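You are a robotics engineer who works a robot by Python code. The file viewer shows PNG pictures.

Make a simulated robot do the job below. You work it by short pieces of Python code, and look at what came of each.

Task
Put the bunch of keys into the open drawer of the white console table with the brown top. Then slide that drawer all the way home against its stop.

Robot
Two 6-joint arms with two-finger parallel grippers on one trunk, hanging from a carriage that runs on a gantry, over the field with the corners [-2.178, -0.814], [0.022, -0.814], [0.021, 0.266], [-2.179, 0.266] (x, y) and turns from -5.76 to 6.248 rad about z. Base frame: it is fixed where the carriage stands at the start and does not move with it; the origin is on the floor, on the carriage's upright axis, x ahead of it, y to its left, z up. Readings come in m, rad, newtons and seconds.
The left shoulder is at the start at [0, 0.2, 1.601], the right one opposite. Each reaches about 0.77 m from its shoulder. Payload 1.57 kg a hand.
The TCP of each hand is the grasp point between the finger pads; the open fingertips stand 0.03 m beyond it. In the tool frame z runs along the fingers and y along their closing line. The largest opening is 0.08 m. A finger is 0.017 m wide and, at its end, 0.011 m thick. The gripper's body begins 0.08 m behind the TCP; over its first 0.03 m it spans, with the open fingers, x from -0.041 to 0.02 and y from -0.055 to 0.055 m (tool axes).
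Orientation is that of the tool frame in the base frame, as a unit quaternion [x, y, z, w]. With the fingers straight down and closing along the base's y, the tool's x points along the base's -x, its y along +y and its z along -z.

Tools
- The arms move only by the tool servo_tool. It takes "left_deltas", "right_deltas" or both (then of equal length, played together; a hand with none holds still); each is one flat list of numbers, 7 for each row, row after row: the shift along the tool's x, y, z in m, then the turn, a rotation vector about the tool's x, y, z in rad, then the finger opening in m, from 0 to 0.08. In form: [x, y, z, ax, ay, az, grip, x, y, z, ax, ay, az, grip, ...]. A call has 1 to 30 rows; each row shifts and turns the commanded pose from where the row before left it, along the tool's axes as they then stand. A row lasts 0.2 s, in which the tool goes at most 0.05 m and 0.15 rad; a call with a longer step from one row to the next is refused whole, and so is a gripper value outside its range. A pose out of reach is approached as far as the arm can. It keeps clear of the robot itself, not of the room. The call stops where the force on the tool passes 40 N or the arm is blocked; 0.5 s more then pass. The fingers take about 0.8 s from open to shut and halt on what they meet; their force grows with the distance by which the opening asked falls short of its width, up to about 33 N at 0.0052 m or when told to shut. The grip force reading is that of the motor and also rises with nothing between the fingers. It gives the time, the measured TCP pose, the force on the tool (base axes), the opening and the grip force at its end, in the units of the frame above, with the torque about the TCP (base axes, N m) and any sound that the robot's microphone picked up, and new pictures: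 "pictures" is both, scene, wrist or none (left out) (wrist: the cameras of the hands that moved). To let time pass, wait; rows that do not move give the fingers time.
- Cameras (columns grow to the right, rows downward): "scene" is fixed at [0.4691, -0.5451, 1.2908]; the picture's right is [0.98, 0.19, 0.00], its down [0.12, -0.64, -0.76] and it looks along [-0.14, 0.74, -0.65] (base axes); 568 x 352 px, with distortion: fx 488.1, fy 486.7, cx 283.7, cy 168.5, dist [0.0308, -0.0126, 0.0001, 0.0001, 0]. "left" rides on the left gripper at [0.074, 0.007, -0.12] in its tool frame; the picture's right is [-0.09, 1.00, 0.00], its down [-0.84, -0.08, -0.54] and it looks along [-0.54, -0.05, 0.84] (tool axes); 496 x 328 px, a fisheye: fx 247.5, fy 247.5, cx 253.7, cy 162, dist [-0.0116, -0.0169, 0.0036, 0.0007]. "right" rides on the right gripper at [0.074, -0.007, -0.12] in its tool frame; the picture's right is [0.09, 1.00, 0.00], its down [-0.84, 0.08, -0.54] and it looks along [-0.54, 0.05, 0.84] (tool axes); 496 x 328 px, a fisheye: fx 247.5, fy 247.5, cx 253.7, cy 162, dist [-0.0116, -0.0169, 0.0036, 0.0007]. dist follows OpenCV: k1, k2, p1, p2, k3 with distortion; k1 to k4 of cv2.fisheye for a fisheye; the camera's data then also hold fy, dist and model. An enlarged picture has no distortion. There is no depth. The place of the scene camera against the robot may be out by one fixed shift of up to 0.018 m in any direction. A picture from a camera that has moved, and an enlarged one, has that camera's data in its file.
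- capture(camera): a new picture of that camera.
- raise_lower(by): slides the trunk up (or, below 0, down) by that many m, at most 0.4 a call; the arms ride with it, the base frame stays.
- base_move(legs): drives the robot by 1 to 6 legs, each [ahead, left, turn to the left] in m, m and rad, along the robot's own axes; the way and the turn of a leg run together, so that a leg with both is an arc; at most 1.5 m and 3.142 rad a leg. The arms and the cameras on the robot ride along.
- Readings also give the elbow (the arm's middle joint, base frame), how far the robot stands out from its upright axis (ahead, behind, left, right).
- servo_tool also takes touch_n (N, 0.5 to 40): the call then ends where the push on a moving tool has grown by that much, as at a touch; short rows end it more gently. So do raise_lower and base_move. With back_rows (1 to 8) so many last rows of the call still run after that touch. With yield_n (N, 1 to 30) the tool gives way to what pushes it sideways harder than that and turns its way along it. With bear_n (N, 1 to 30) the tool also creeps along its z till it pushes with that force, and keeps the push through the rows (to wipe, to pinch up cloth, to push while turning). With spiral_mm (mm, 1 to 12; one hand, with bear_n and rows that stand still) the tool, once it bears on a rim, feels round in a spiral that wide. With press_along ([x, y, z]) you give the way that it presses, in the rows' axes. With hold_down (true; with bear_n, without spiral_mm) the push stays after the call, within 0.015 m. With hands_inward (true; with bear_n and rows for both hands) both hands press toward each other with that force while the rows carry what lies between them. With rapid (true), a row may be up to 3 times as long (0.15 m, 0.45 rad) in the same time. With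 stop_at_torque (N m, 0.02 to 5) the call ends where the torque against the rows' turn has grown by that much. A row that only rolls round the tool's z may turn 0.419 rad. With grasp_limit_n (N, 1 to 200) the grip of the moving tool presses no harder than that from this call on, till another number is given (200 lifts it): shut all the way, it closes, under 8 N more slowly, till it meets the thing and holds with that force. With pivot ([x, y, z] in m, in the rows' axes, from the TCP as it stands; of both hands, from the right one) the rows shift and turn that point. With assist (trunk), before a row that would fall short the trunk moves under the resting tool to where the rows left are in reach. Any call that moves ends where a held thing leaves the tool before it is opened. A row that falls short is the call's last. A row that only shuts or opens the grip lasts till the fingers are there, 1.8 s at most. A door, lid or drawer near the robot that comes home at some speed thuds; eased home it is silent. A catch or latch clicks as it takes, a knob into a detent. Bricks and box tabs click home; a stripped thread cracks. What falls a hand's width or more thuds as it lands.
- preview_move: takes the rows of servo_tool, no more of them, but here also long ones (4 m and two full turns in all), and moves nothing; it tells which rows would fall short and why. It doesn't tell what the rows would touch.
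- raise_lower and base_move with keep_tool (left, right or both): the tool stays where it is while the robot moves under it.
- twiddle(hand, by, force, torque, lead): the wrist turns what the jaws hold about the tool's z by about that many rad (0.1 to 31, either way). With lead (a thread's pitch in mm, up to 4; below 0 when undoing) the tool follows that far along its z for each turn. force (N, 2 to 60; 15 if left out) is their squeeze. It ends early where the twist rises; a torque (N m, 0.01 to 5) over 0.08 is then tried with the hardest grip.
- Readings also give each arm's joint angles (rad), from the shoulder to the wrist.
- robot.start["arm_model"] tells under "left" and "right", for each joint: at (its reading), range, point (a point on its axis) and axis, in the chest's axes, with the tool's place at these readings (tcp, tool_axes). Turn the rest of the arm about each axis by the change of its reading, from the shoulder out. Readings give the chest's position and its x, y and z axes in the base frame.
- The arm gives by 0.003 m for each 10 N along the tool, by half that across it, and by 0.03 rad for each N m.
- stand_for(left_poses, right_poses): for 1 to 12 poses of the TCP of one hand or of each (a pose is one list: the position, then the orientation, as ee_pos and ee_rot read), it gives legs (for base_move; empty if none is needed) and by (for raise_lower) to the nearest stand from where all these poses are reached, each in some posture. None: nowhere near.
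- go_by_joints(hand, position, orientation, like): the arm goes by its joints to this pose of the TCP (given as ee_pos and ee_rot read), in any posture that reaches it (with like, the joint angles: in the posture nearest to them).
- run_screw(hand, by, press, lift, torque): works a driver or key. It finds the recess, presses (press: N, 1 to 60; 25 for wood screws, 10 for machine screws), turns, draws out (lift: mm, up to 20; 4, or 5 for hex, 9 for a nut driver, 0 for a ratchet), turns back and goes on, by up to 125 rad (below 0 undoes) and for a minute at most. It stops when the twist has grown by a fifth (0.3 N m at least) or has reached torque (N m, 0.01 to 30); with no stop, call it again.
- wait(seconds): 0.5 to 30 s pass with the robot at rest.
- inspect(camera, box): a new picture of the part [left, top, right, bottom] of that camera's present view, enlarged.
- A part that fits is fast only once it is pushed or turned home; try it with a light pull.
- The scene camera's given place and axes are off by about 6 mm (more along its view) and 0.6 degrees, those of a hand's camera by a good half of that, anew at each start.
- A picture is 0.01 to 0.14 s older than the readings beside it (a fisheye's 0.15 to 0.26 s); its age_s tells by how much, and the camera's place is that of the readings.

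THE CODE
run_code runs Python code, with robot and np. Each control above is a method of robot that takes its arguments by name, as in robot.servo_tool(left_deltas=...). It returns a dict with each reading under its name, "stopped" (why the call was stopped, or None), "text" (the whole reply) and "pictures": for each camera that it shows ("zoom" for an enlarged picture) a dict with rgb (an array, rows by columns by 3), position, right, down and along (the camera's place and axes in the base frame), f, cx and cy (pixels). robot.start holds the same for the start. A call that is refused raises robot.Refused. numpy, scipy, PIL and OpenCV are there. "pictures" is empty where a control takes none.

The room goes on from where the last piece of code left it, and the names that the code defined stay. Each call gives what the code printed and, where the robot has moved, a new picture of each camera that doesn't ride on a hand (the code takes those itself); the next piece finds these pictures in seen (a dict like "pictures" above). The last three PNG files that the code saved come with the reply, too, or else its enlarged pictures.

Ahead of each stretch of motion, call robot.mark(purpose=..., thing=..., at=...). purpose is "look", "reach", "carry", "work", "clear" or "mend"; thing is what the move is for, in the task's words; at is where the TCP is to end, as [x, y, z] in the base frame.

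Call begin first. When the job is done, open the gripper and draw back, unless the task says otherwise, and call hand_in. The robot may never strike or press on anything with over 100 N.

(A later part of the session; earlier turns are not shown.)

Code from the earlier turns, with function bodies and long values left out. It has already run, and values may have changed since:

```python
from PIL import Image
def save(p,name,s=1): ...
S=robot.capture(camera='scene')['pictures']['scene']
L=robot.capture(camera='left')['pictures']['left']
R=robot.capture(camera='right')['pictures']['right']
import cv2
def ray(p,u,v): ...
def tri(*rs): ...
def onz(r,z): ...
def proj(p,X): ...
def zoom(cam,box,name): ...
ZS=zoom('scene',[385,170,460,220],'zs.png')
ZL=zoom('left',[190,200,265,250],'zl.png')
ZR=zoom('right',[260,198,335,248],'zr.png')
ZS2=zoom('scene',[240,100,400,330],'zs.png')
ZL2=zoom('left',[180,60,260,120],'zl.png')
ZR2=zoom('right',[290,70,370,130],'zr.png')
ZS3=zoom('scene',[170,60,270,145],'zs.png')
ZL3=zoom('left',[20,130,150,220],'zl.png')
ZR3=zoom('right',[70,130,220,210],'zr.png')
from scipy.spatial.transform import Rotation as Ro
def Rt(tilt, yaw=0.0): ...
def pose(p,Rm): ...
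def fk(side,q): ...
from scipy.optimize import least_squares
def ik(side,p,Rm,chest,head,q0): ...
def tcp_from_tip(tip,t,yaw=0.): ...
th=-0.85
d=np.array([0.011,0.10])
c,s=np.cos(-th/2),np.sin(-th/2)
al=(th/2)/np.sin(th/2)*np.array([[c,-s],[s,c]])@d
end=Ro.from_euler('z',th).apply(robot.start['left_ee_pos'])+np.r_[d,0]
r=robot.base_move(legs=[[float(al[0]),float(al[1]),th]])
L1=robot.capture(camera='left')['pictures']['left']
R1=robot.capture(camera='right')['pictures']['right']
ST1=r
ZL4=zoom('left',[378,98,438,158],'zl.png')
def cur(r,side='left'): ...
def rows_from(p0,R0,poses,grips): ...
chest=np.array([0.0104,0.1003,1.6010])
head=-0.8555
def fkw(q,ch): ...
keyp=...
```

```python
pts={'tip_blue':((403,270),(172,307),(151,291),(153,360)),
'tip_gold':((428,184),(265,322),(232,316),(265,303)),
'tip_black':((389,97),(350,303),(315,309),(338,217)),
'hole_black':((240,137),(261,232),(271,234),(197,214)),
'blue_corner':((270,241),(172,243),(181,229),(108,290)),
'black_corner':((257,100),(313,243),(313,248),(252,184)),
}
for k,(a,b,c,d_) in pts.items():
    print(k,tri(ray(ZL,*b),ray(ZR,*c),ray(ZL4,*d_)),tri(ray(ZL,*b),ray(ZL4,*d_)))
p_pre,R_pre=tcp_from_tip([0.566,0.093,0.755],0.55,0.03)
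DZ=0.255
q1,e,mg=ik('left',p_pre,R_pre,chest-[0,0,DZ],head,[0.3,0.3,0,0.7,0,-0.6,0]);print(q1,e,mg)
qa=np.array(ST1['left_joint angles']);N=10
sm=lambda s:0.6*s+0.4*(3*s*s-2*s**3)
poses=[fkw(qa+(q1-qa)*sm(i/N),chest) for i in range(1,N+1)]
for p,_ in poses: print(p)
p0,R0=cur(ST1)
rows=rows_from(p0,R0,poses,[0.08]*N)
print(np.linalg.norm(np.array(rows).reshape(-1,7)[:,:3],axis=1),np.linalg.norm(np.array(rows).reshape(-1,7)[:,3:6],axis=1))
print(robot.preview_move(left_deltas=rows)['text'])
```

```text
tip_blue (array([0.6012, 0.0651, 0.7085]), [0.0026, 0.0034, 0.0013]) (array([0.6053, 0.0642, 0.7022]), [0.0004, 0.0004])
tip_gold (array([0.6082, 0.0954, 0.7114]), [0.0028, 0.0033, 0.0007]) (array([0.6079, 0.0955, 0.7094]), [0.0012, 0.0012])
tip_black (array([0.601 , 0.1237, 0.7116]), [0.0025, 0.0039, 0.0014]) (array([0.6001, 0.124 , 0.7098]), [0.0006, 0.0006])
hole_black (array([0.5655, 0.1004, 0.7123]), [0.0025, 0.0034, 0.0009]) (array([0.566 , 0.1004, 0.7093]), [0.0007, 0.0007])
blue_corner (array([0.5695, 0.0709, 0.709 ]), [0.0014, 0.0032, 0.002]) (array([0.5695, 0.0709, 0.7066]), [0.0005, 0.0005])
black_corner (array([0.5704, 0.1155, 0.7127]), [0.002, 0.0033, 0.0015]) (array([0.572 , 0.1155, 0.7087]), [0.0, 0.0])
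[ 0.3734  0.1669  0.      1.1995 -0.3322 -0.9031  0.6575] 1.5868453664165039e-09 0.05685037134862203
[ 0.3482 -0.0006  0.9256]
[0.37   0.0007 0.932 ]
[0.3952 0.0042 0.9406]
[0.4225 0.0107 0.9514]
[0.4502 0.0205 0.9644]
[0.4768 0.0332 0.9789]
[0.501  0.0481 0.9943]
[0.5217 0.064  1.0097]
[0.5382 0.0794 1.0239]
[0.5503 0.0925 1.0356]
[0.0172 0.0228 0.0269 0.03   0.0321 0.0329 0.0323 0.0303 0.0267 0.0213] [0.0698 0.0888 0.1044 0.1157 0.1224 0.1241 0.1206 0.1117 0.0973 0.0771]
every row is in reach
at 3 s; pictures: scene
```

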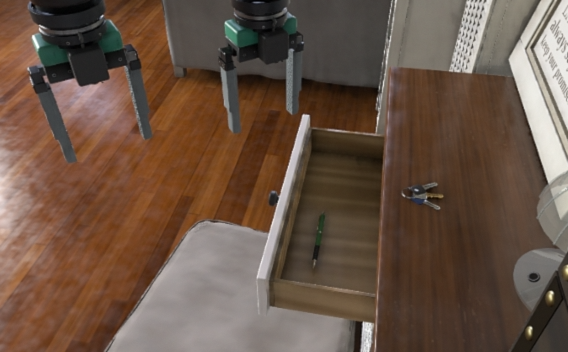

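```python
from scipy.spatial.transform import Slerp
DZ=0.26
p_pre,R_pre=tcp_from_tip([0.565,0.093,0.745],0.52,0.02)
def line(p0,R0,p1,R1,N,f=sm):
    sl=Slerp([0,1],Ro.from_matrix([R0,R1]))
    return [(p0+(p1-p0)*f(i/N),sl(min(1,f(i/N))).as_matrix()) for i in range(1,N+1)]
poses=line(p0,R0,p_pre+[0,0,DZ],R_pre,10)
q=qa
for p,Rm in poses:
    q,e,mg=ik('left',p,Rm,chest,head,q);print(q.round(2),round(e,4),round(mg,3))
rows=rows_from(p0,R0,poses,[0.08]*10)
pv=robot.preview_move(left_deltas=rows)['text'];print(pv)
if pv.startswith('every row'):
    robot.mark(purpose='reach',thing='bunch of keys',at=[float(x) for x in p_pre])
    r=robot.servo_tool(left_deltas=rows)
    print(r['text'])
    if r['stopped'] is None and np.linalg.norm(np.array(r['left_ee_pos'])-poses[-1][0])<0.008:
        r=robot.raise_lower(by=-DZ);print(r['text'])
    L2=robot.capture(camera='left')['pictures']['left'];save(L2,'l.png',2)
```

```text
[-0.04  0.26  0.    0.69 -0.02 -0.92  0.11] 0.0 0.043
[ 0.01  0.21  0.    0.83 -0.05 -0.96  0.15] 0.0 0.002
[ 0.07  0.18  0.    0.91 -0.08 -0.96  0.2 ] 0.003 0.0
[ 0.14  0.15  0.    1.   -0.11 -0.96  0.25] 0.0043 0.0
[ 0.19  0.13  0.    1.07 -0.14 -0.96  0.3 ] 0.004 0.0
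[ 0.25  0.13  0.    1.13 -0.17 -0.96  0.36] 0.0024 0.0
[ 0.29  0.13  0.    1.17 -0.21 -0.96  0.43] 0.0 0.001
[ 0.33  0.15  0.    1.18 -0.24 -0.94  0.5 ] 0.0 0.019
[ 0.36  0.17  0.    1.18 -0.27 -0.92  0.57] 0.0 0.036
[ 0.39  0.18  0.    1.17 -0.3  -0.91  0.62] 0.0 0.051
left hand would fall short: row 3 (row 3: joint 5 at its end (1 is at the shoulder); short by 0.01 m and 0.035 rad; another posture of the arm reaches the last pose; with assist the robot looks for a place from which the rows are in reach)
at 3 s; pictures: scene
```

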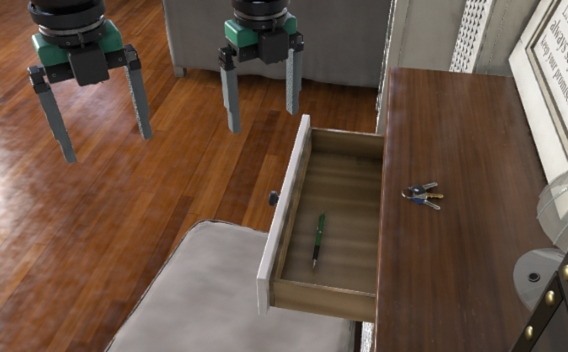

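```python
q1,e,mg=ik('left',p_pre,R_pre,chest-[0,0,DZ],head,q1)
poses=[fkw(qa+(q1-qa)*sm(i/10),chest) for i in range(1,11)]
rows=rows_from(p0,R0,poses,[0.08]*10)
pv=robot.preview_move(left_deltas=rows)['text'];print(pv)
if pv.startswith('every row'):
    robot.mark(purpose='reach',thing='bunch of keys',at=[float(x) for x in p_pre])
    r=robot.servo_tool(left_deltas=rows)
    print(r['text'])
    if r['stopped'] is None and np.linalg.norm(np.array(r['left_ee_pos'])-poses[-1][0])<0.008:
        r=robot.raise_lower(by=-DZ);print(r['text'])
    L2=robot.capture(camera='left')['pictures']['left'];save(L2,'l.png',2)
```

```text
every row is in reach
time_s: 5.2
left_ee_pos: [0.5509, 0.0928, 1.0312]
left_ee_rot: [-0.009, 0.967, 0.002, 0.256]
left_ft_force: [0.0, 0.4, 0.1]
left_wrist_torque: [0.04, 0.02, 0.0]
left_width: 0.0796
left_grip_force: 0.1
left_joint angles: [0.386, 0.183, 0.0, 1.173, -0.297, -0.911, 0.618]
left_elbow: [0.2382, 0.1929, 1.3091]
right_ee_pos: [0.1654, -0.1251, 0.9475]
right_ee_rot: [0.415, 0.91, -0.001, 0.0]
right_ft_force: [-0.1, 1.1, -0.1]
right_wrist_torque: [0.0, -0.02, 0.02]
right_width: 0.0799
right_grip_force: 0.2
right_joint angles: [-0.552, 0.394, 0.0, 0.565, 0.0, -0.96, 0.552]
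right_elbow: [0.0021, -0.0759, 1.334]
left joints allow a turn about the tool's z of: [3.491, -2.269]
trunk travel left (down, up): [-0.6, 0.036]
robot x, y, heading: [0.0127, 0.1007, -0.851]
stands out: [0.413, 0.094, 0.451, 0.286]
chest position: [0.0104, 0.1004, 1.6002]
chest axes: [[0.6556, -0.7551, 0.0], [0.7551, 0.6556, 0.0], [0.0, 0.0, 1.0]]
time_s: 8.8
left_ee_pos: [0.5518, 0.0936, 0.7722]
left_ee_rot: [-0.008, 0.966, 0.001, 0.258]
left_ft_force: [0.5, -0.5, -0.4]
left_wrist_torque: [0.0, -0.04, 0.04]
left_width: 0.0796
left_grip_force: 0.0
left_joint angles: [0.384, 0.182, 0.0, 1.182, -0.297, -0.916, 0.618]
left_elbow: [0.243, 0.1912, 1.0515]
right_ee_pos: [0.1678, -0.1265, 0.687]
right_ee_rot: [0.415, 0.91, -0.001, 0.0]
right_ft_force: [0.0, 0.6, -0.6]
right_wrist_torque: [0.02, 0.03, -0.01]
right_width: 0.0799
right_grip_force: 0.2
right_joint angles: [-0.552, 0.394, 0.0, 0.569, 0.0, -0.962, 0.552]
right_elbow: [-0.0021, -0.0754, 1.0738]
trunk travel left (down, up): [-0.34, 0.296]
robot x, y, heading: [0.0128, 0.1007, -0.851]
stands out: [0.413, 0.094, 0.451, 0.286]
chest position: [0.0103, 0.1007, 1.3407]
chest axes: [[0.6556, -0.7551, 0.0001], [0.7551, 0.6556, 0.0], [-0.0001, 0.0, 1.0]]
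at 9 s; pictures: scene, l.png
```

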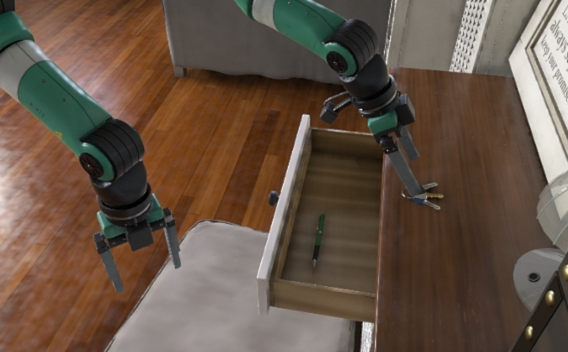

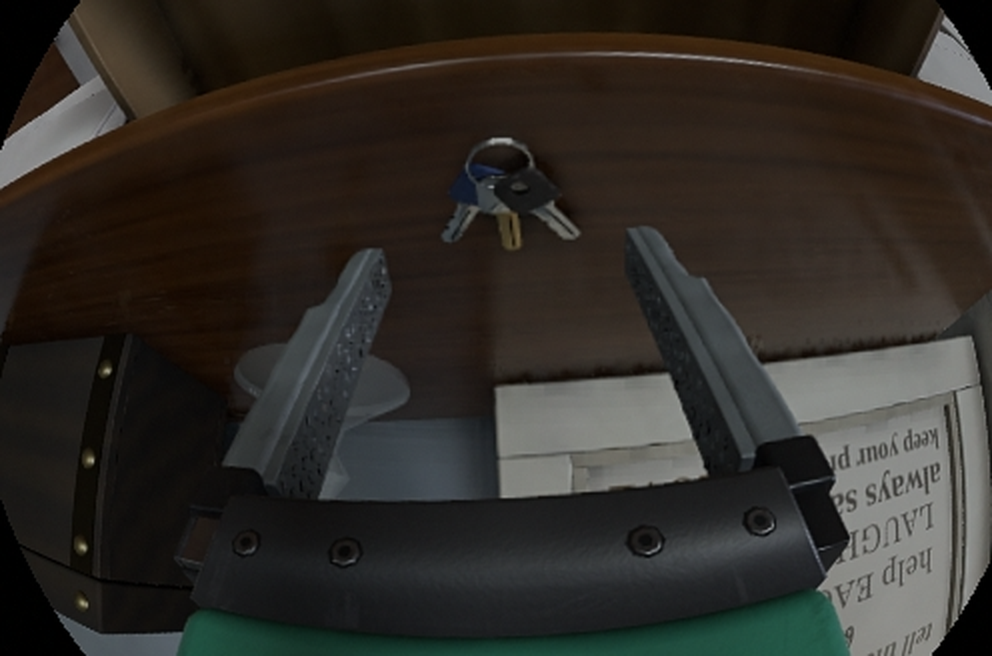

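```python
ST2=r
ZL5=zoom('left',[210,55,300,135],'zl.png')
ZL6=zoom('left',[170,90,340,170],'zl2.png')
ZS5=zoom('scene',[305,70,455,215],'zs.png')
pc,Rc_=cur(ST2)
for sx in (0.0085,-0.0085):
    for sy in (-0.0398,0.0398):
        X=pc+Rc_@[sx,sy,0.03];print(sx,sy,X,proj(ZL6,X),proj(ZS5,X))
print(proj(ZS5,L2['position']))
```

```text
zl.png (496, 496, 3) {'position': array([0.427 , 0.0981, 0.8395]), 'right': array([0.0626, 0.9971, 0.0444]), 'down': array([ 0.459 , -0.0683,  0.8858]), 'along': array([ 0.8862, -0.0351, -0.462 ]), 'f': 1258.1, 'cx': 240.3, 'cy': 612.0, 'age_s': 0.202}
zl2.png (496, 496, 3) {'position': array([0.427 , 0.0981, 0.8395]), 'right': array([0.0626, 0.9971, 0.0444]), 'down': array([ 0.459 , -0.0683,  0.8858]), 'along': array([ 0.8862, -0.0351, -0.462 ]), 'f': 670.0, 'cx': 243.6, 'cy': 341.8, 'age_s': 0.202}
zs.png (351, 568, 3) {'position': array([ 0.4691, -0.5451,  1.2908]), 'right': array([0.9822, 0.1876, 0.    ]), 'down': array([ 0.1224, -0.6407, -0.758 ]), 'along': array([-0.1422,  0.7445, -0.6523]), 'f': 1179.2, 'cx': 52.1, 'cy': 238.3, 'age_s': 0.072}
0.0085 -0.0398 [0.56   0.0539 0.742 ] [ 80.193  251.1729] [352.7654 302.9029]
0.0085 0.0398 [0.5588 0.1334 0.7419] [406.9454 223.2511] [350.6835 227.6466]
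-0.0085 -0.0398 [0.5748 0.0541 0.7505] [ 94.7795 310.9523] [377.4705 296.3159]
-0.0085 0.0398 [0.5735 0.1337 0.7503] [404.283  285.8849] [373.6253 220.8612]
[172.1242 124.5526]
at 9 s; pictures: zl.png, zl2.png, zs.png
```

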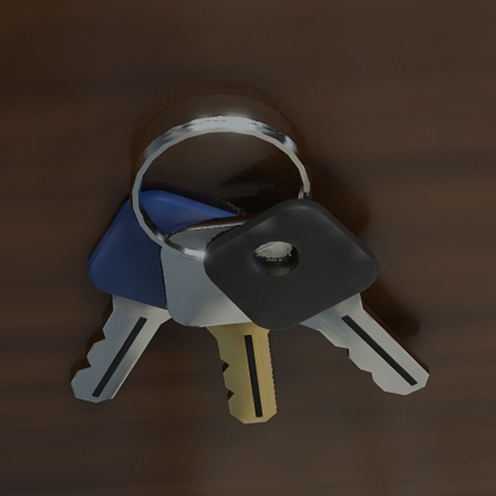

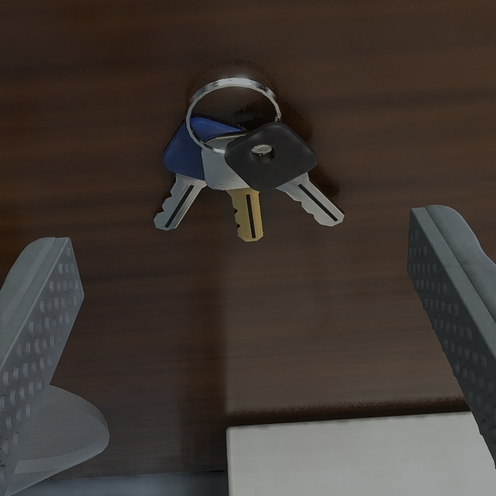

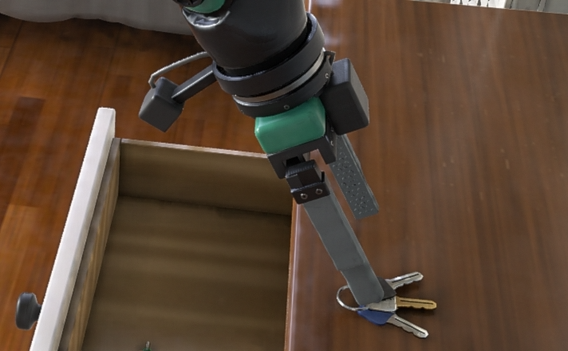

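```python
obs={ # name: list of (cam,picture,pixel)
'tip_blue':[('s',ZS,(403,270)),('l',ZL,(172,307)),('r',ZR,(151,291)),('l',ZL4,(153,360)),('l',ZL5,(86,400))],
'tip_gold':[('s',ZS,(428,184)),('l',ZL,(265,322)),('r',ZR,(232,316)),('l',ZL4,(261,303)),('l',ZL5,(255,422))],
'tip_black':[('s',ZS,(388,99)),('l',ZL,(349,303)),('r',ZR,(315,309)),('l',ZL4,(338,219)),('l',ZL5,(416,390))],
'hole_black':[('s',ZS,(240,137)),('l',ZL,(261,232)),('r',ZR,(271,234)),('l',ZL4,(197,214)),('l',ZL5,(275,258))],
'blue_corner':[('l',ZL,(172,241)),('r',ZR,(181,227)),('l',ZL4,(109,290)),('l',ZL5,(88,272))],
'black_corner':[('l',ZL,(313,240)),('r',ZR,(313,247)),('l',ZL4,(252,184)),('l',ZL5,(378,270))],
'knob_face':[('l',ZL2,(242,197)),('r',ZR2,(219,224))],
'knob_base':[('l',ZL2,(256,288)),('r',ZR2,(202,295))],
'knob_mid':[('s',ZS2,(213,151)),('l',ZL2,(244,214)),('r',ZR2,(218,236)),('r',R1,(793/2,93/2))],
'cknob_face':[('l',ZL3,(244,264)),('r',ZR3,(170,221))],
'pen_tip':[('s',ZS2,(273,259)),('l',L,(333/2,266/2)),('r',R,(515/2,258/2)),('l',L1,(568/2,183/2))],
'pen_end':[('s',ZS2,(290,170)),('l',ZL2,(333,481)),('l',L1,(660/2,72/2))],
'front_far':[('s',ZS2,(258,23)),('l',L,(710/2,190/2)),('r',R,(851/2,259/2))],
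'front_near':[('s',ZS2,(188,272)),('r',R,(409/2,207/2)),('l',L1,(430/2,251/2))],
}
fixed=[]
for (sx,sy),px in zip(((1,-1),(1,1),(-1,-1),(-1,1)),((69,238),(411,209),(84,296),(407,268))): fixed.append(('l',ZL6,px,pc,Rc_,sx,sy))
for (sx,sy),px in zip(((1,1),(-1,1)),((356,219),(379,213))): fixed.append(('s',ZS5,px,pc,Rc_,sx,sy))
pa,Ra=cur(robot.start,'right')
for (sx,sy),px in zip(((1,1),(-1,1)),((279,153),(326,155))): fixed.append(('s',ZS3,px,pa,Ra,sx,sy))
for (sx,sy),px in zip(((1,-1),(-1,-1)),((433,119),(435,172))): fixed.append(('r',ZR3,px,pa,Ra,sx,sy))
def corr(p,x):
    M=np.array([p['right'],p['down'],p['along']]).T
    M2=M@Ro.from_rotvec(x[3:]).as_matrix()
    q=dict(p);q['position']=p['position']+M@x[:3];q['right'],q['down'],q['along']=M2.T
    return q
def ba():
    names=list(obs)
    X0=np.array([tri(*[ray(p,*px) for c,p,px in obs[n]])[0] for n in names])
    def res(x):
        C={'l':x[0:6],'r':x[6:12],'s':x[12:18]};hw,tz=x[18:20];X=x[20:].reshape(-1,3);out=[]
        def e(c,p,px,P):
            o,d=ray(corr(p,C[c]),*px);v=P-o
            return np.cross(v/np.linalg.norm(v),d)/np.hypot(0.002,1.0/p['f'])
        for n,P in zip(names,X):
            for c,p,px in obs[n]: out+=list(e(c,p,px,P))
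        for c,p,px,pp,RR,sx,sy in fixed: out+=list(e(c,p,px,pp+RR@[sx*0.0085,sy*(0.0398+hw),0.03+tz]))
        out+=list(x[0:3]/.003)+list(x[3:6]/.006)+list(x[6:9]/.003)+list(x[9:12]/.006)+list(x[12:15]/.01)+list(x[15:18]/.01)+[hw/.0015,tz/.001]
        return np.array(out)
    s=least_squares(res,np.r_[np.zeros(20),X0.ravel()],loss='soft_l1')
    print(s.x[:20],s.cost,len(s.fun))
    P=dict(zip(names,s.x[20:].reshape(-1,3)))
    for n in names: print(n,P[n])
    return {'l':s.x[0:6],'r':s.x[6:12],'s':s.x[12:18]},P
CAL,P=ba()
```

```text
[-0.      0.0035 -0.0006 -0.0007  0.0061 -0.0021  0.0003 -0.0017 -0.0044
  0.0018 -0.0064 -0.0012 -0.0032  0.0025 -0.0049 -0.0023 -0.0027  0.0032
  0.002   0.0003] 11.203020045355789 203
tip_blue [0.6131 0.0655 0.7009]
tip_gold [0.6204 0.0962 0.7032]
tip_black [0.6123 0.1254 0.7045]
hole_black [0.5749 0.1012 0.7058]
blue_corner [0.5806 0.0712 0.7004]
black_corner [0.5811 0.1173 0.7042]
knob_face [0.3108 0.1131 0.6245]
knob_base [0.3365 0.1131 0.6263]
knob_mid [0.3152 0.1133 0.6257]
cknob_face [ 0.5124 -0.3704  0.626 ]
pen_tip [ 0.4151 -0.0158  0.5948]
pen_end [0.4144 0.1235 0.5971]
front_far [0.3379 0.3408 0.6704]
front_near [ 0.3382 -0.1123  0.6774]
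at 9 s; pictures: none, as the robot has not moved
```

```python
chest2=np.array(ST2['chest position'])
chest2=chest2+(pc-fkw(ST2['left_joint angles'],chest2)[0]);print(chest2)
for t in (0.25,0.3,0.35,0.4,0.45,0.5):
  for z in (0.700,0.694):
    pg,Rg=tcp_from_tip([0.583,0.094,z],t,0.0)
    q,e,mg=ik('left',pg,Rg,chest2,head,ST2['left_joint angles'])
    print(t,z,q.round(2),round(e,4),round(mg,3),robot.preview_move(left_deltas=rows_from(pc,Rc_,line(pc,Rc_,pg,Rg,5),[.08]*5))['text'][:110])
```

```text
[0.0122 0.1024 1.3402]
0.25 0.7 [ 0.48  0.66  0.    0.25 -0.14 -0.68  0.47] 0.0064 0.216 left hand would fall short: row 5 (row 5: the arm is stretched; short by 0.006 m and 0.035 rad; no clear postu
0.25 0.694 [ 0.48  0.65  0.    0.25 -0.14 -0.66  0.47] 0.0104 0.216 left hand would fall short: row 5 (row 5: the arm is stretched; short by 0.009 m and 0.052 rad; no clear postu
0.3 0.7 [ 0.47  0.64  0.    0.25 -0.19 -0.62  0.52] 0.0014 0.216 every row is in reach
0.3 0.694 [ 0.47  0.63  0.    0.25 -0.19 -0.61  0.53] 0.0055 0.216 left hand would fall short: row 5 (row 5: the arm is stretched; short by 0.006 m and 0.017 rad; no clear postu
0.35 0.7 [ 0.46  0.53  0.    0.47 -0.21 -0.68  0.54] 0.0 0.278 every row is in reach
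0.35 0.694 [ 0.46  0.62  0.    0.25 -0.25 -0.55  0.59] 0.0013 0.216 every row is in reach
0.4 0.7 [ 0.45  0.46  0.    0.57 -0.25 -0.68  0.58] 0.0 0.281 every row is in reach
0.4 0.694 [ 0.45  0.51  0.    0.44 -0.28 -0.6   0.61] 0.0 0.362 every row is in reach
0.45 0.7 [ 0.43  0.41  0.    0.63 -0.3  -0.65  0.62] 0.0 0.307 every row is in reach
0.45 0.694 [ 0.43  0.45  0.    0.53 -0.33 -0.59  0.66] 0.0 0.371 every row is in reach
0.5 0.7 [ 0.42  0.38  0.    0.67 -0.36 -0.62  0.69] 0.0 0.344 every row is in reach
0.5 0.694 [ 0.42  0.41  0.    0.57 -0.39 -0.56  0.73] 0.0 0.401 every row is in reach
at 9 s; pictures: scene
```

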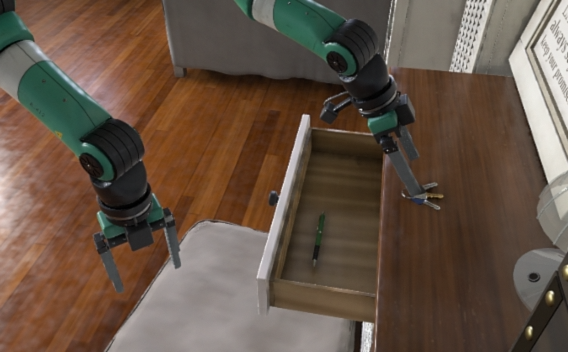

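```python
TG=0.38
pg,Rg=tcp_from_tip([0.584,0.094,0.710],TG,0.0)
poses=line(pc,Rc_,pg,Rg,8,f=lambda s:s)+[(pg-[0,0,0.002*i],Rg) for i in range(1,9)]
poses.append((poses[-1][0]+[0,0,0.001],Rg))
rows=rows_from(pc,Rc_,poses,[0.068]*len(poses))
print(robot.preview_move(left_deltas=rows)['text'])
robot.mark(purpose='reach',thing='bunch of keys',at=[float(x) for x in pg-[0,0,0.009]])
r=robot.servo_tool(left_deltas=rows,touch_n=2.5,back_rows=1,pictures='wrist')
print(r['text']);ST3=r
p3,R3=cur(r);print('tip',p3+0.03*R3[:,2],R3)
ZL7=zoom('left',[190,80,320,170],'zl.png')
ZS6=zoom('scene',[375,150,475,225],'zs.png')
```

```text
every row is in reach
time_s: 12.7
left_ee_pos: [0.5704, 0.0926, 0.7324]
left_ee_rot: [0.001, 0.982, 0.003, 0.187]
left_ft_force: [0.6, 0.1, -1.1]
left_wrist_torque: [-0.01, -0.01, -0.01]
left_width: 0.0679
left_grip_force: 0.1
left_joint angles: [0.45, 0.471, 0.0, 0.586, -0.229, -0.726, 0.55]
left_elbow: [0.3152, 0.1691, 1.0871]
right_ee_pos: [0.1675, -0.1264, 0.6866]
right_ee_rot: [0.415, 0.91, -0.001, 0.0]
right_ft_force: [-0.8, 0.2, 1.0]
right_wrist_torque: [-0.01, 0.0, 0.0]
right_width: 0.0799
right_grip_force: 0.2
right_joint angles: [-0.552, 0.398, 0.0, 0.559, 0.0, -0.956, 0.552]
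right_elbow: [0.0023, -0.073, 1.0761]
left joints allow a turn about the tool's z of: [3.491, -2.443]
a touch in row 14; it went on from row 17
trunk travel left (down, up): [-0.341, 0.295]
robot x, y, heading: [0.0127, 0.1007, -0.851]
stands out: [0.419, 0.094, 0.461, 0.286]
chest position: [0.0102, 0.1007, 1.3408]
chest axes: [[0.6556, -0.7551, -0.0001], [0.7551, 0.6556, 0.0], [0.0001, 0.0, 1.0]]
tip [0.5814 0.0928 0.7045] [[-0.93    0.0008  0.3675]
 [ 0.0031  1.      0.0055]
 [-0.3675  0.0063 -0.93  ]]
zl.png (496, 496, 3) {'position': array([0.4591, 0.1007, 0.8168]), 'right': array([0.0845, 0.9956, 0.0405]), 'down': array([ 0.5791, -0.0822,  0.8111]), 'along': array([ 0.8109, -0.045 , -0.5834]), 'f': 884.1, 'cx': 242.6, 'cy': 389.8, 'age_s': 0.202}
zs.png (351, 568, 3) {'position': array([ 0.4691, -0.5451,  1.2908]), 'right': array([0.9822, 0.1876, 0.    ]), 'down': array([ 0.1224, -0.6407, -0.758 ]), 'along': array([-0.1422,  0.7445, -0.6523]), 'f': 2279.4, 'cx': -373.6, 'cy': 86.5, 'age_s': 0.106}
at 13 s; pictures: scene, zl.png, zs.png
```

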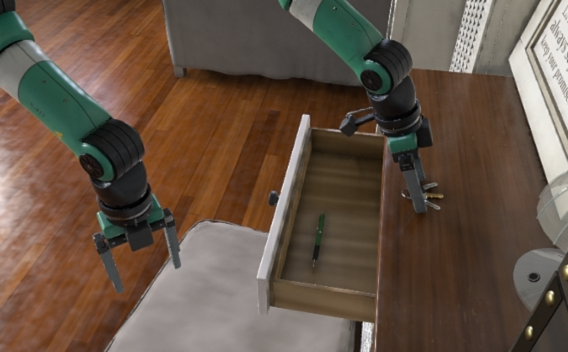

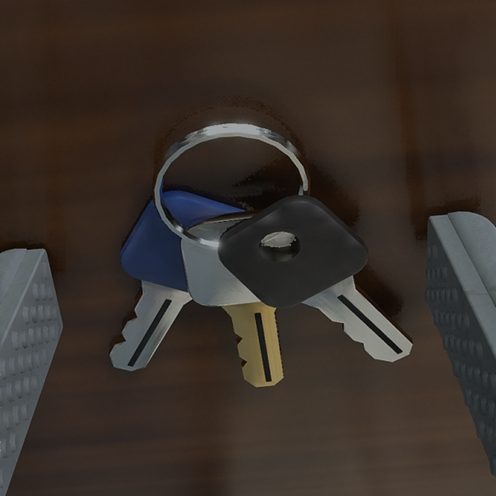

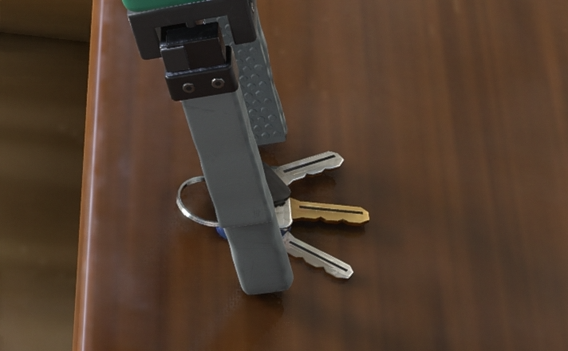

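```python
for n,px in {'tip_blue':(123,370),'tip_gold':(264,386),'tip_black':(402,358),'hole_black':(279,247),'blue_corner':(121,262),'black_corner':(368,258)}.items(): obs[n].append(('l',ZL7,px))
CAL,P=ba()
def zoomg(cam,box,name,g=2.2):
    p=robot.inspect(camera=cam,box=box)['pictures']['zoom']
    a=np.clip(p['rgb'].astype(float)*g,0,255).astype(np.uint8)
    Image.fromarray(a).resize((a.shape[1]*2,a.shape[0]*2),Image.LANCZOS).save(name);return p
ZL8=zoomg('left',[175,85,335,165],'zl.png',2.5)
ZS7=zoomg('scene',[395,175,450,222],'zs.png',1.8)
for sy in (-1,1):
    X=p3+R3@[0.0085,sy*0.036,0.03]
    print(X,[2*proj(corr(ZL8,CAL['l']),X-[0,0,h]) for h in (0,0.002,0.004)],[2*proj(corr(ZS7,CAL['s']),X-[0,0,h]) for h in (0,0.002,0.004)])
```

```text
[-0.0015  0.0009  0.002  -0.0059  0.0134  0.0002  0.0008 -0.0036 -0.0029
 -0.0018 -0.0074 -0.0003 -0.0043  0.0036 -0.0077 -0.0044  0.0004 -0.0003
  0.0019  0.0031] 29.854026866181336 221
tip_blue [0.6171 0.0661 0.6972]
tip_gold [0.6244 0.0972 0.6997]
tip_black [0.616  0.1268 0.7011]
hole_black [0.5786 0.1023 0.7017]
blue_corner [0.5854 0.0717 0.6953]
black_corner [0.5853 0.1186 0.6999]
knob_face [0.3129 0.1145 0.6189]
knob_base [0.3388 0.1145 0.6208]
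knob_mid [0.3173 0.1147 0.62  ]
cknob_face [ 0.5223 -0.3806  0.6111]
pen_tip [ 0.4182 -0.0154  0.5891]
pen_end [0.4175 0.1251 0.5915]
front_far [0.3398 0.3435 0.6655]
front_near [ 0.3401 -0.1129  0.6727]
[0.5735 0.0568 0.7012] [array([135.1118, 495.0504]), array([136.7852, 482.2684]), array([138.4348, 469.669 ])] [array([438.1038, 492.1211]), array([435.0329, 504.464 ]), array([431.9717, 516.7679])]
[0.5736 0.1288 0.7016] [array([780.3782, 441.3124]), array([777.3621, 428.7193]), array([774.3898, 416.3089])] [array([433.5703,  70.2319]), array([430.6914,  82.4589]), array([427.8211,  94.6494])]
at 13 s; pictures: zl.png, zs.png
```

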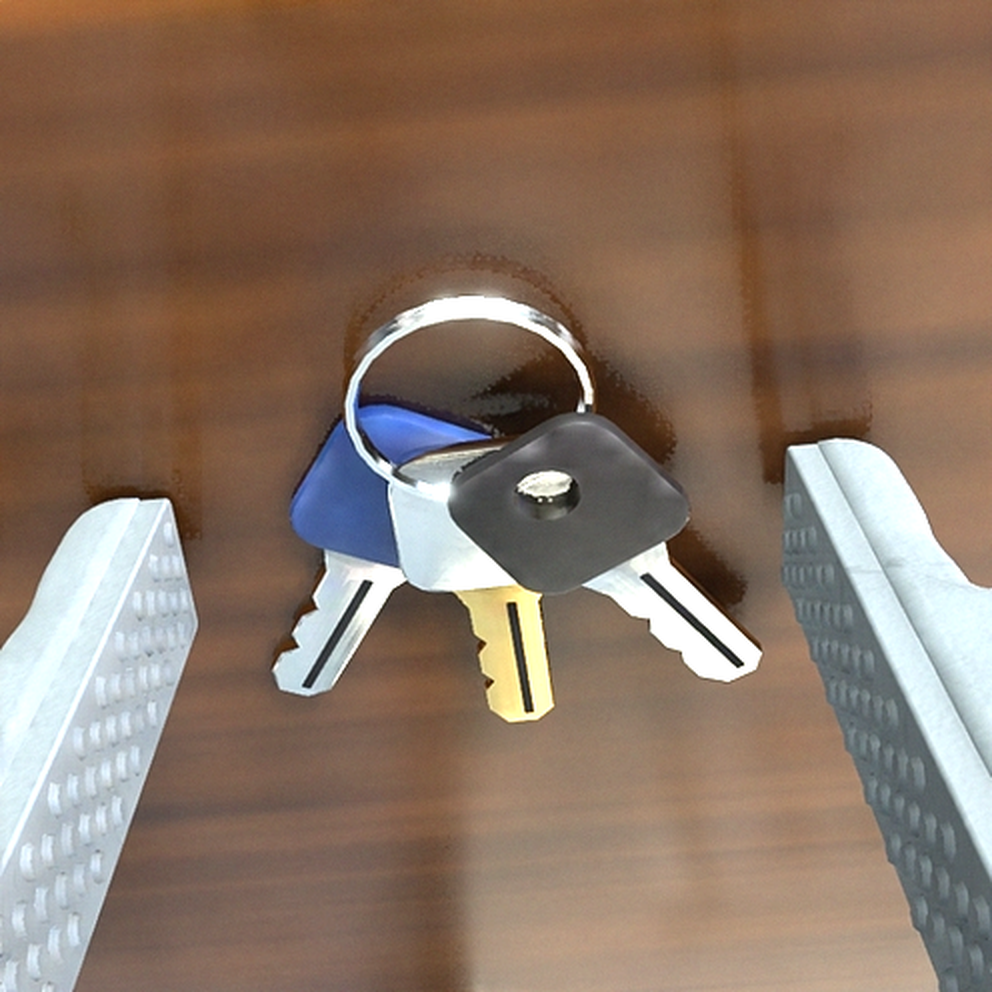

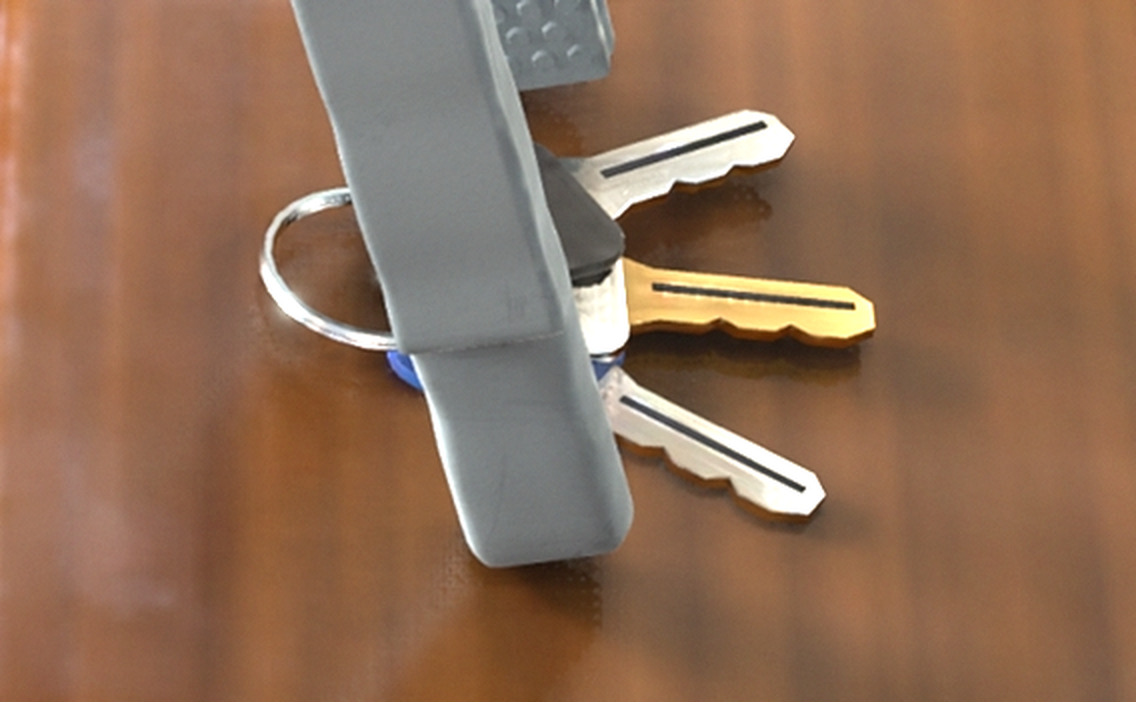

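```python
for n in ('tip_blue','tip_gold','tip_black','hole_black','blue_corner','black_corner'): obs[n].pop()
CAL,P=ba()
cs=lambda p:corr(p,CAL['s'])
zt=0.698
print('blue',onz(ray(cs(ZS),268,241),zt+0.002),'black',onz(ray(cs(ZS),255,100),zt+0.009))
print('near finger low/high outer',onz(ray(cs(ZS7),478/2,567/2),zt+0.002),onz(ray(cs(ZS7),630/2,550/2),zt+0.008))
print('far finger high',onz(ray(cs(ZS7),606/2,78/2),zt+0.008))
```

```text
[-0.      0.0035 -0.0006 -0.0007  0.0061 -0.0021  0.0003 -0.0017 -0.0044
  0.0018 -0.0064 -0.0012 -0.0032  0.0025 -0.0049 -0.0023 -0.0027  0.0032
  0.002   0.0003] 11.203020045355789 203
tip_blue [0.6131 0.0655 0.7009]
tip_gold [0.6204 0.0962 0.7032]
tip_black [0.6123 0.1254 0.7045]
hole_black [0.5749 0.1012 0.7058]
blue_corner [0.5806 0.0712 0.7004]
black_corner [0.5811 0.1173 0.7042]
knob_face [0.3108 0.1131 0.6245]
knob_base [0.3365 0.1131 0.6263]
knob_mid [0.3152 0.1133 0.6257]
cknob_face [ 0.5124 -0.3704  0.626 ]
pen_tip [ 0.4151 -0.0158  0.5948]
pen_end [0.4144 0.1235 0.5971]
front_far [0.3379 0.3408 0.6704]
front_near [ 0.3382 -0.1123  0.6774]
blue [0.5819 0.0718 0.7   ] black [0.5783 0.1148 0.707 ]
near finger low/high outer [0.5754 0.0498 0.7   ] [0.591  0.0495 0.706 ]
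far finger high [0.5905 0.1291 0.706 ]
at 13 s; pictures: none, as the robot has not moved
```

```python
robot.mark(purpose='reach',thing='bunch of keys',at=[float(x) for x in p3])
r=robot.servo_tool(left_deltas=[0,0,0,0,0,0,0.0],grasp_limit_n=20)
print(r['text']);ST4=r
ZL9=zoomg('left',[175,85,335,165],'zl.png',2.0)
ZS8=zoomg('scene',[395,175,450,222],'zs.png',1.5)
```

```text
time_s: 18.5
left_ee_pos: [0.5729, 0.0932, 0.7333]
left_ee_rot: [-0.003, 0.982, -0.002, 0.187]
left_ft_force: [-2.7, 0.8, 9.1]
left_mean force: [-1.01, 0.9, 5.41]
left_wrist_torque: [-0.22, 0.03, -0.06]
left_width: 0.0261
left_grip_force: 19.6
left_joint angles: [0.454, 0.464, 0.0, 0.606, -0.213, -0.731, 0.541]
left_elbow: [0.3153, 0.1673, 1.0875]
right_ee_pos: [0.1679, -0.1262, 0.6866]
right_ee_rot: [0.415, 0.91, -0.001, 0.0]
right_ft_force: [0.5, -0.3, -1.0]
right_mean force: [-0.12, 0.08, 0.11]
right_wrist_torque: [0.02, 0.02, -0.01]
right_width: 0.0799
right_grip_force: 0.0
right_joint angles: [-0.552, 0.398, 0.0, 0.557, 0.0, -0.955, 0.552]
right_elbow: [0.0023, -0.073, 1.0761]
left joints allow a turn about the tool's z of: [3.491, -2.443]
trunk travel left (down, up): [-0.341, 0.295]
robot x, y, heading: [0.0127, 0.1007, -0.851]
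stands out: [0.405, 0.094, 0.448, 0.286]
chest position: [0.0104, 0.1008, 1.3409]
chest axes: [[0.6556, -0.7551, 0.0001], [0.7551, 0.6556, 0.0002], [-0.0002, -0.0001, 1.0]]
at 19 s; pictures: scene, zl.png, zs.png
```

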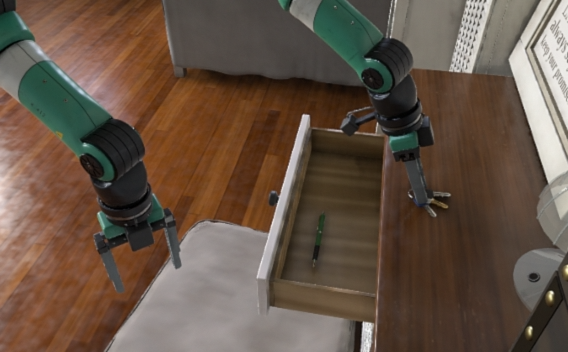

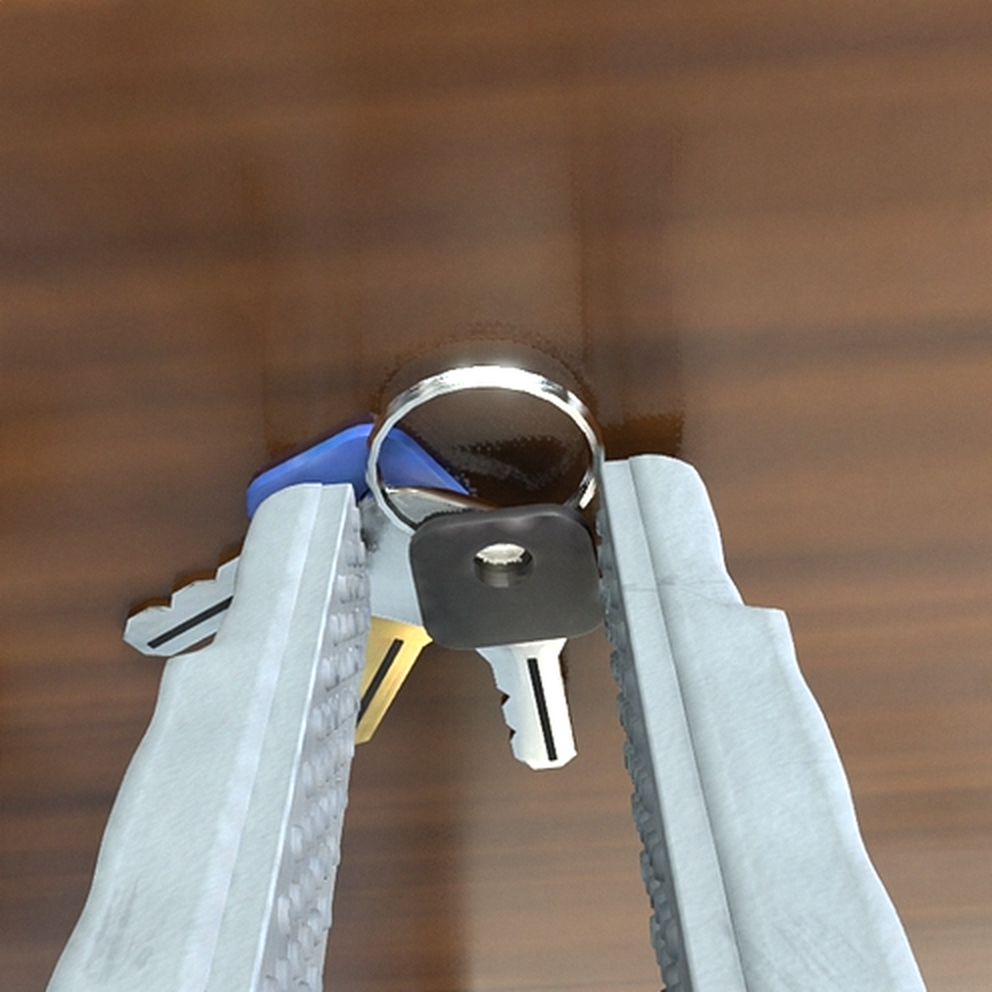

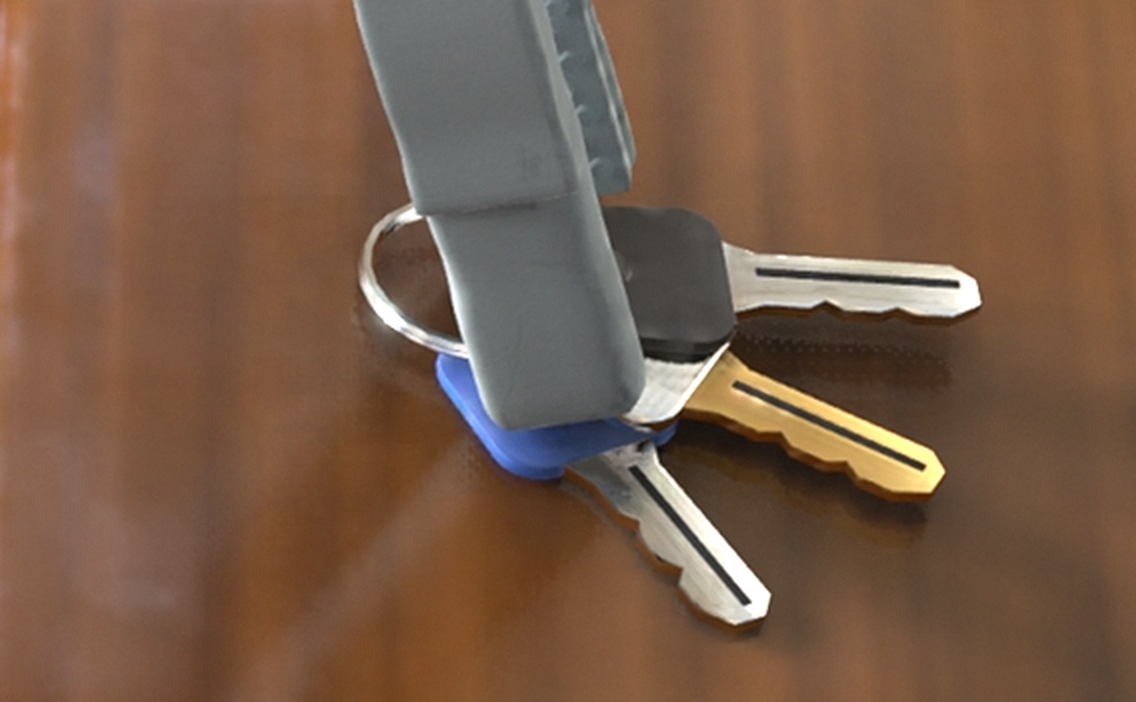

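```python
p4,R4=cur(ST4)
poses=[(p4+np.array([-0.15*h,0,h]),R4) for h in (0.003,0.008,0.014,0.019)]
rows=rows_from(p4,R4,poses,[0.0]*4)
print(robot.preview_move(left_deltas=rows)['text'])
robot.mark(purpose='carry',thing='bunch of keys',at=[0.435,0.19,0.632])
r=robot.servo_tool(left_deltas=rows)
print(r['text']);ST5=r
ZL10=zoomg('left',[175,85,335,165],'zl.png',2.0)
ZS9=zoomg('scene',[395,165,450,212],'zs.png',1.5)
```

```text
every row is in reach
time_s: 22.7
left_ee_pos: [0.5693, 0.0929, 0.7509]
left_ee_rot: [-0.001, 0.983, 0.002, 0.186]
left_ft_force: [-0.7, -0.3, 0.0]
left_wrist_torque: [-0.01, 0.01, -0.01]
left_width: 0.0012
left_grip_force: 0.1
left_joint angles: [0.447, 0.382, 0.0, 0.841, -0.195, -0.888, 0.51]
left_elbow: [0.2939, 0.1748, 1.0727]
right_ee_pos: [0.1678, -0.1265, 0.6867]
right_ee_rot: [0.415, 0.91, -0.001, 0.0]
right_ft_force: [-0.6, 0.2, 0.2]
right_wrist_torque: [0.04, -0.02, -0.01]
right_width: 0.0799
right_grip_force: 0.0
right_joint angles: [-0.552, 0.398, 0.0, 0.559, 0.0, -0.956, 0.552]
right_elbow: [0.0023, -0.073, 1.0761]
left joints allow a turn about the tool's z of: [3.491, -2.443]
trunk travel left (down, up): [-0.341, 0.295]
robot x, y, heading: [0.0128, 0.1007, -0.851]
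stands out: [0.396, 0.094, 0.437, 0.286]
chest position: [0.0103, 0.1007, 1.3408]
chest axes: [[0.6556, -0.7551, 0.0], [0.7551, 0.6556, 0.0], [0.0, 0.0, 1.0]]
at 23 s; pictures: scene, zl.png, zs.png
```

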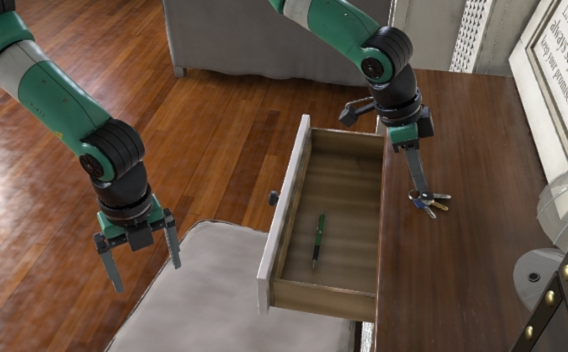

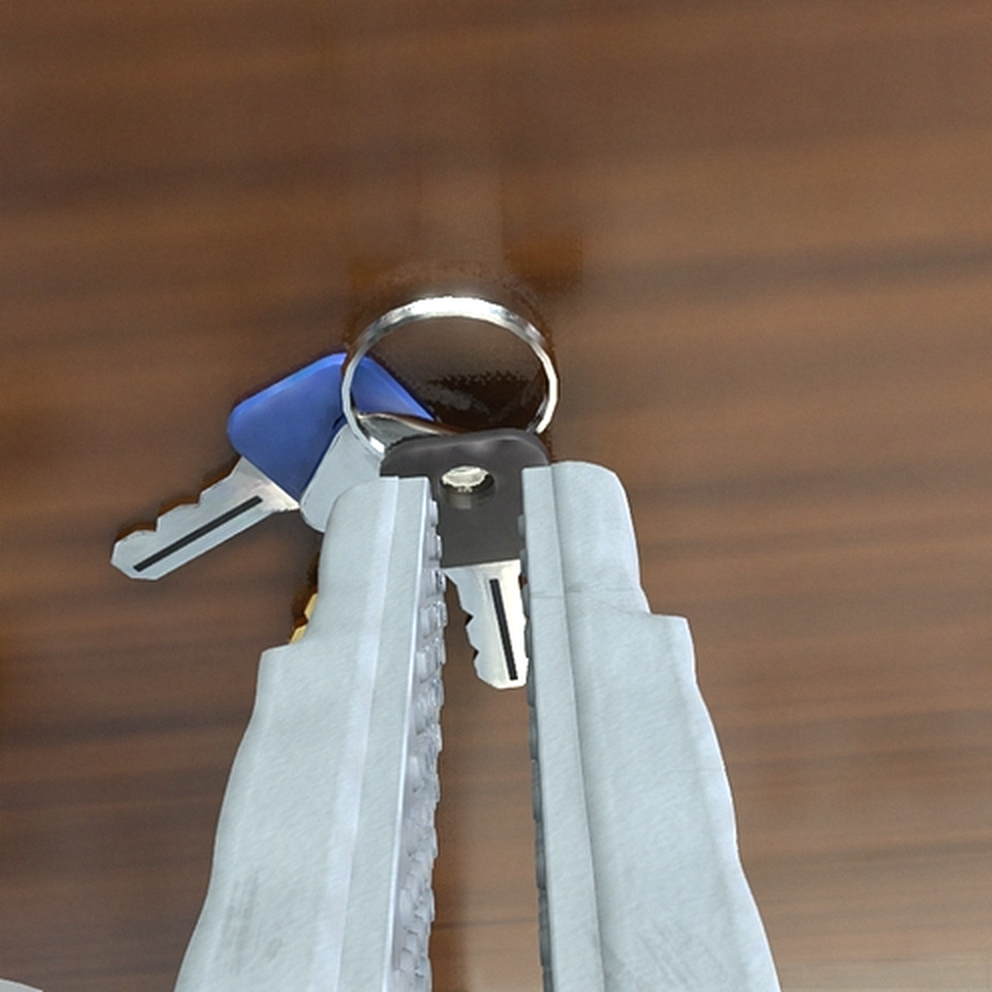

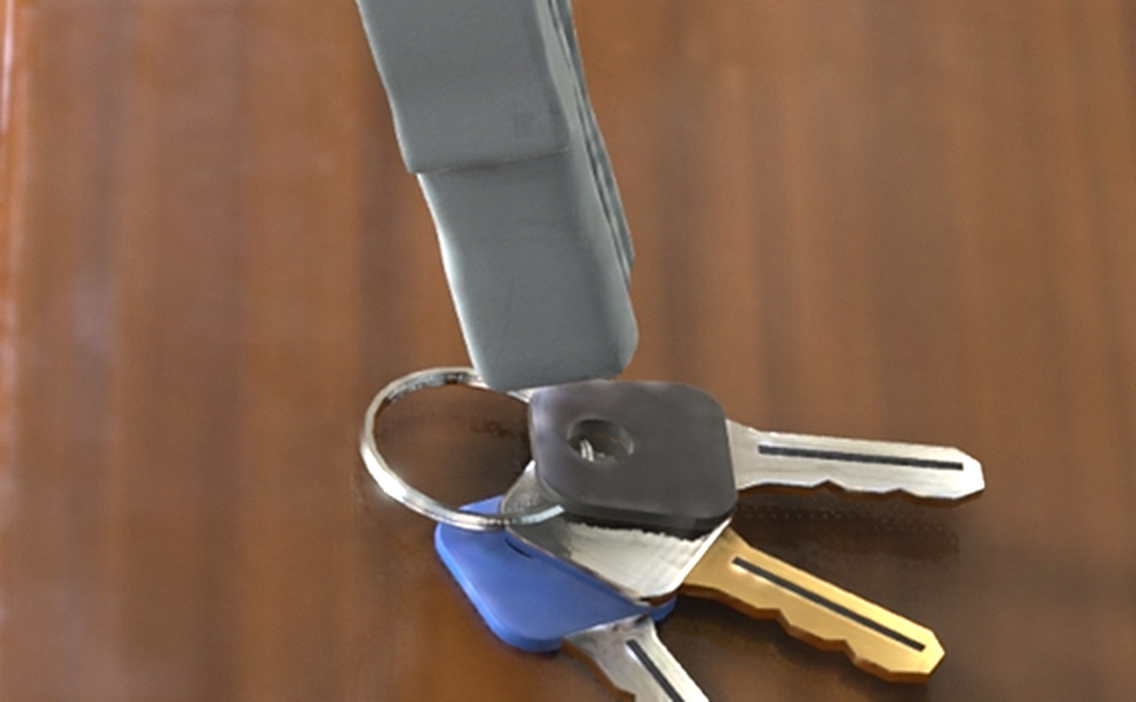

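```python
ZS10=zoomg('scene',[395,180,460,225],'zs.png',1.5)
cl=lambda p:corr(p,CAL['l'])
def ortho(p,z,x0=0.54,x1=0.65,y0=0.04,y1=0.13,res=0.0002):
    xs=np.arange(x0,x1,res);ys=np.arange(y1,y0,-res)
    X,Y=np.meshgrid(xs,ys);D=np.stack([X,Y,np.full_like(X,z)],-1)-p['position']
    a=D@p['along'];u=p['f']*(D@p['right'])/a+p['cx'];v=p['f']*(D@p['down'])/a+p['cy']
    im=cv2.remap(p['rgb'],u.astype(np.float32),v.astype(np.float32),cv2.INTER_CUBIC)
    im=np.clip(im*1.6,0,255).astype(np.uint8)
    for x in np.arange(np.ceil(x0*100)/100,x1,0.01):
        c=int(round((x-x0)/res));cv2.line(im,(c,0),(c,im.shape[0]),(0,160,0),1);cv2.putText(im,'%.2f'%x,(c+2,12),0,0.35,(255,255,0))
    for y in np.arange(np.ceil(y0*100)/100,y1,0.01):
        c=int(round((y1-y)/res));cv2.line(im,(0,c),(im.shape[1],c),(0,160,0),1);cv2.putText(im,'%.2f'%y,(2,c-2),0,0.35,(255,255,0))
    return im
A=np.vstack([np.hstack([ortho(cl(ZL10),z),ortho(cs(ZS10),z)]) for z in (0.7025,0.7085)])
Image.fromarray(A).save('o.png')
```

```text
at 23 s; pictures: zs.png, o.png
```

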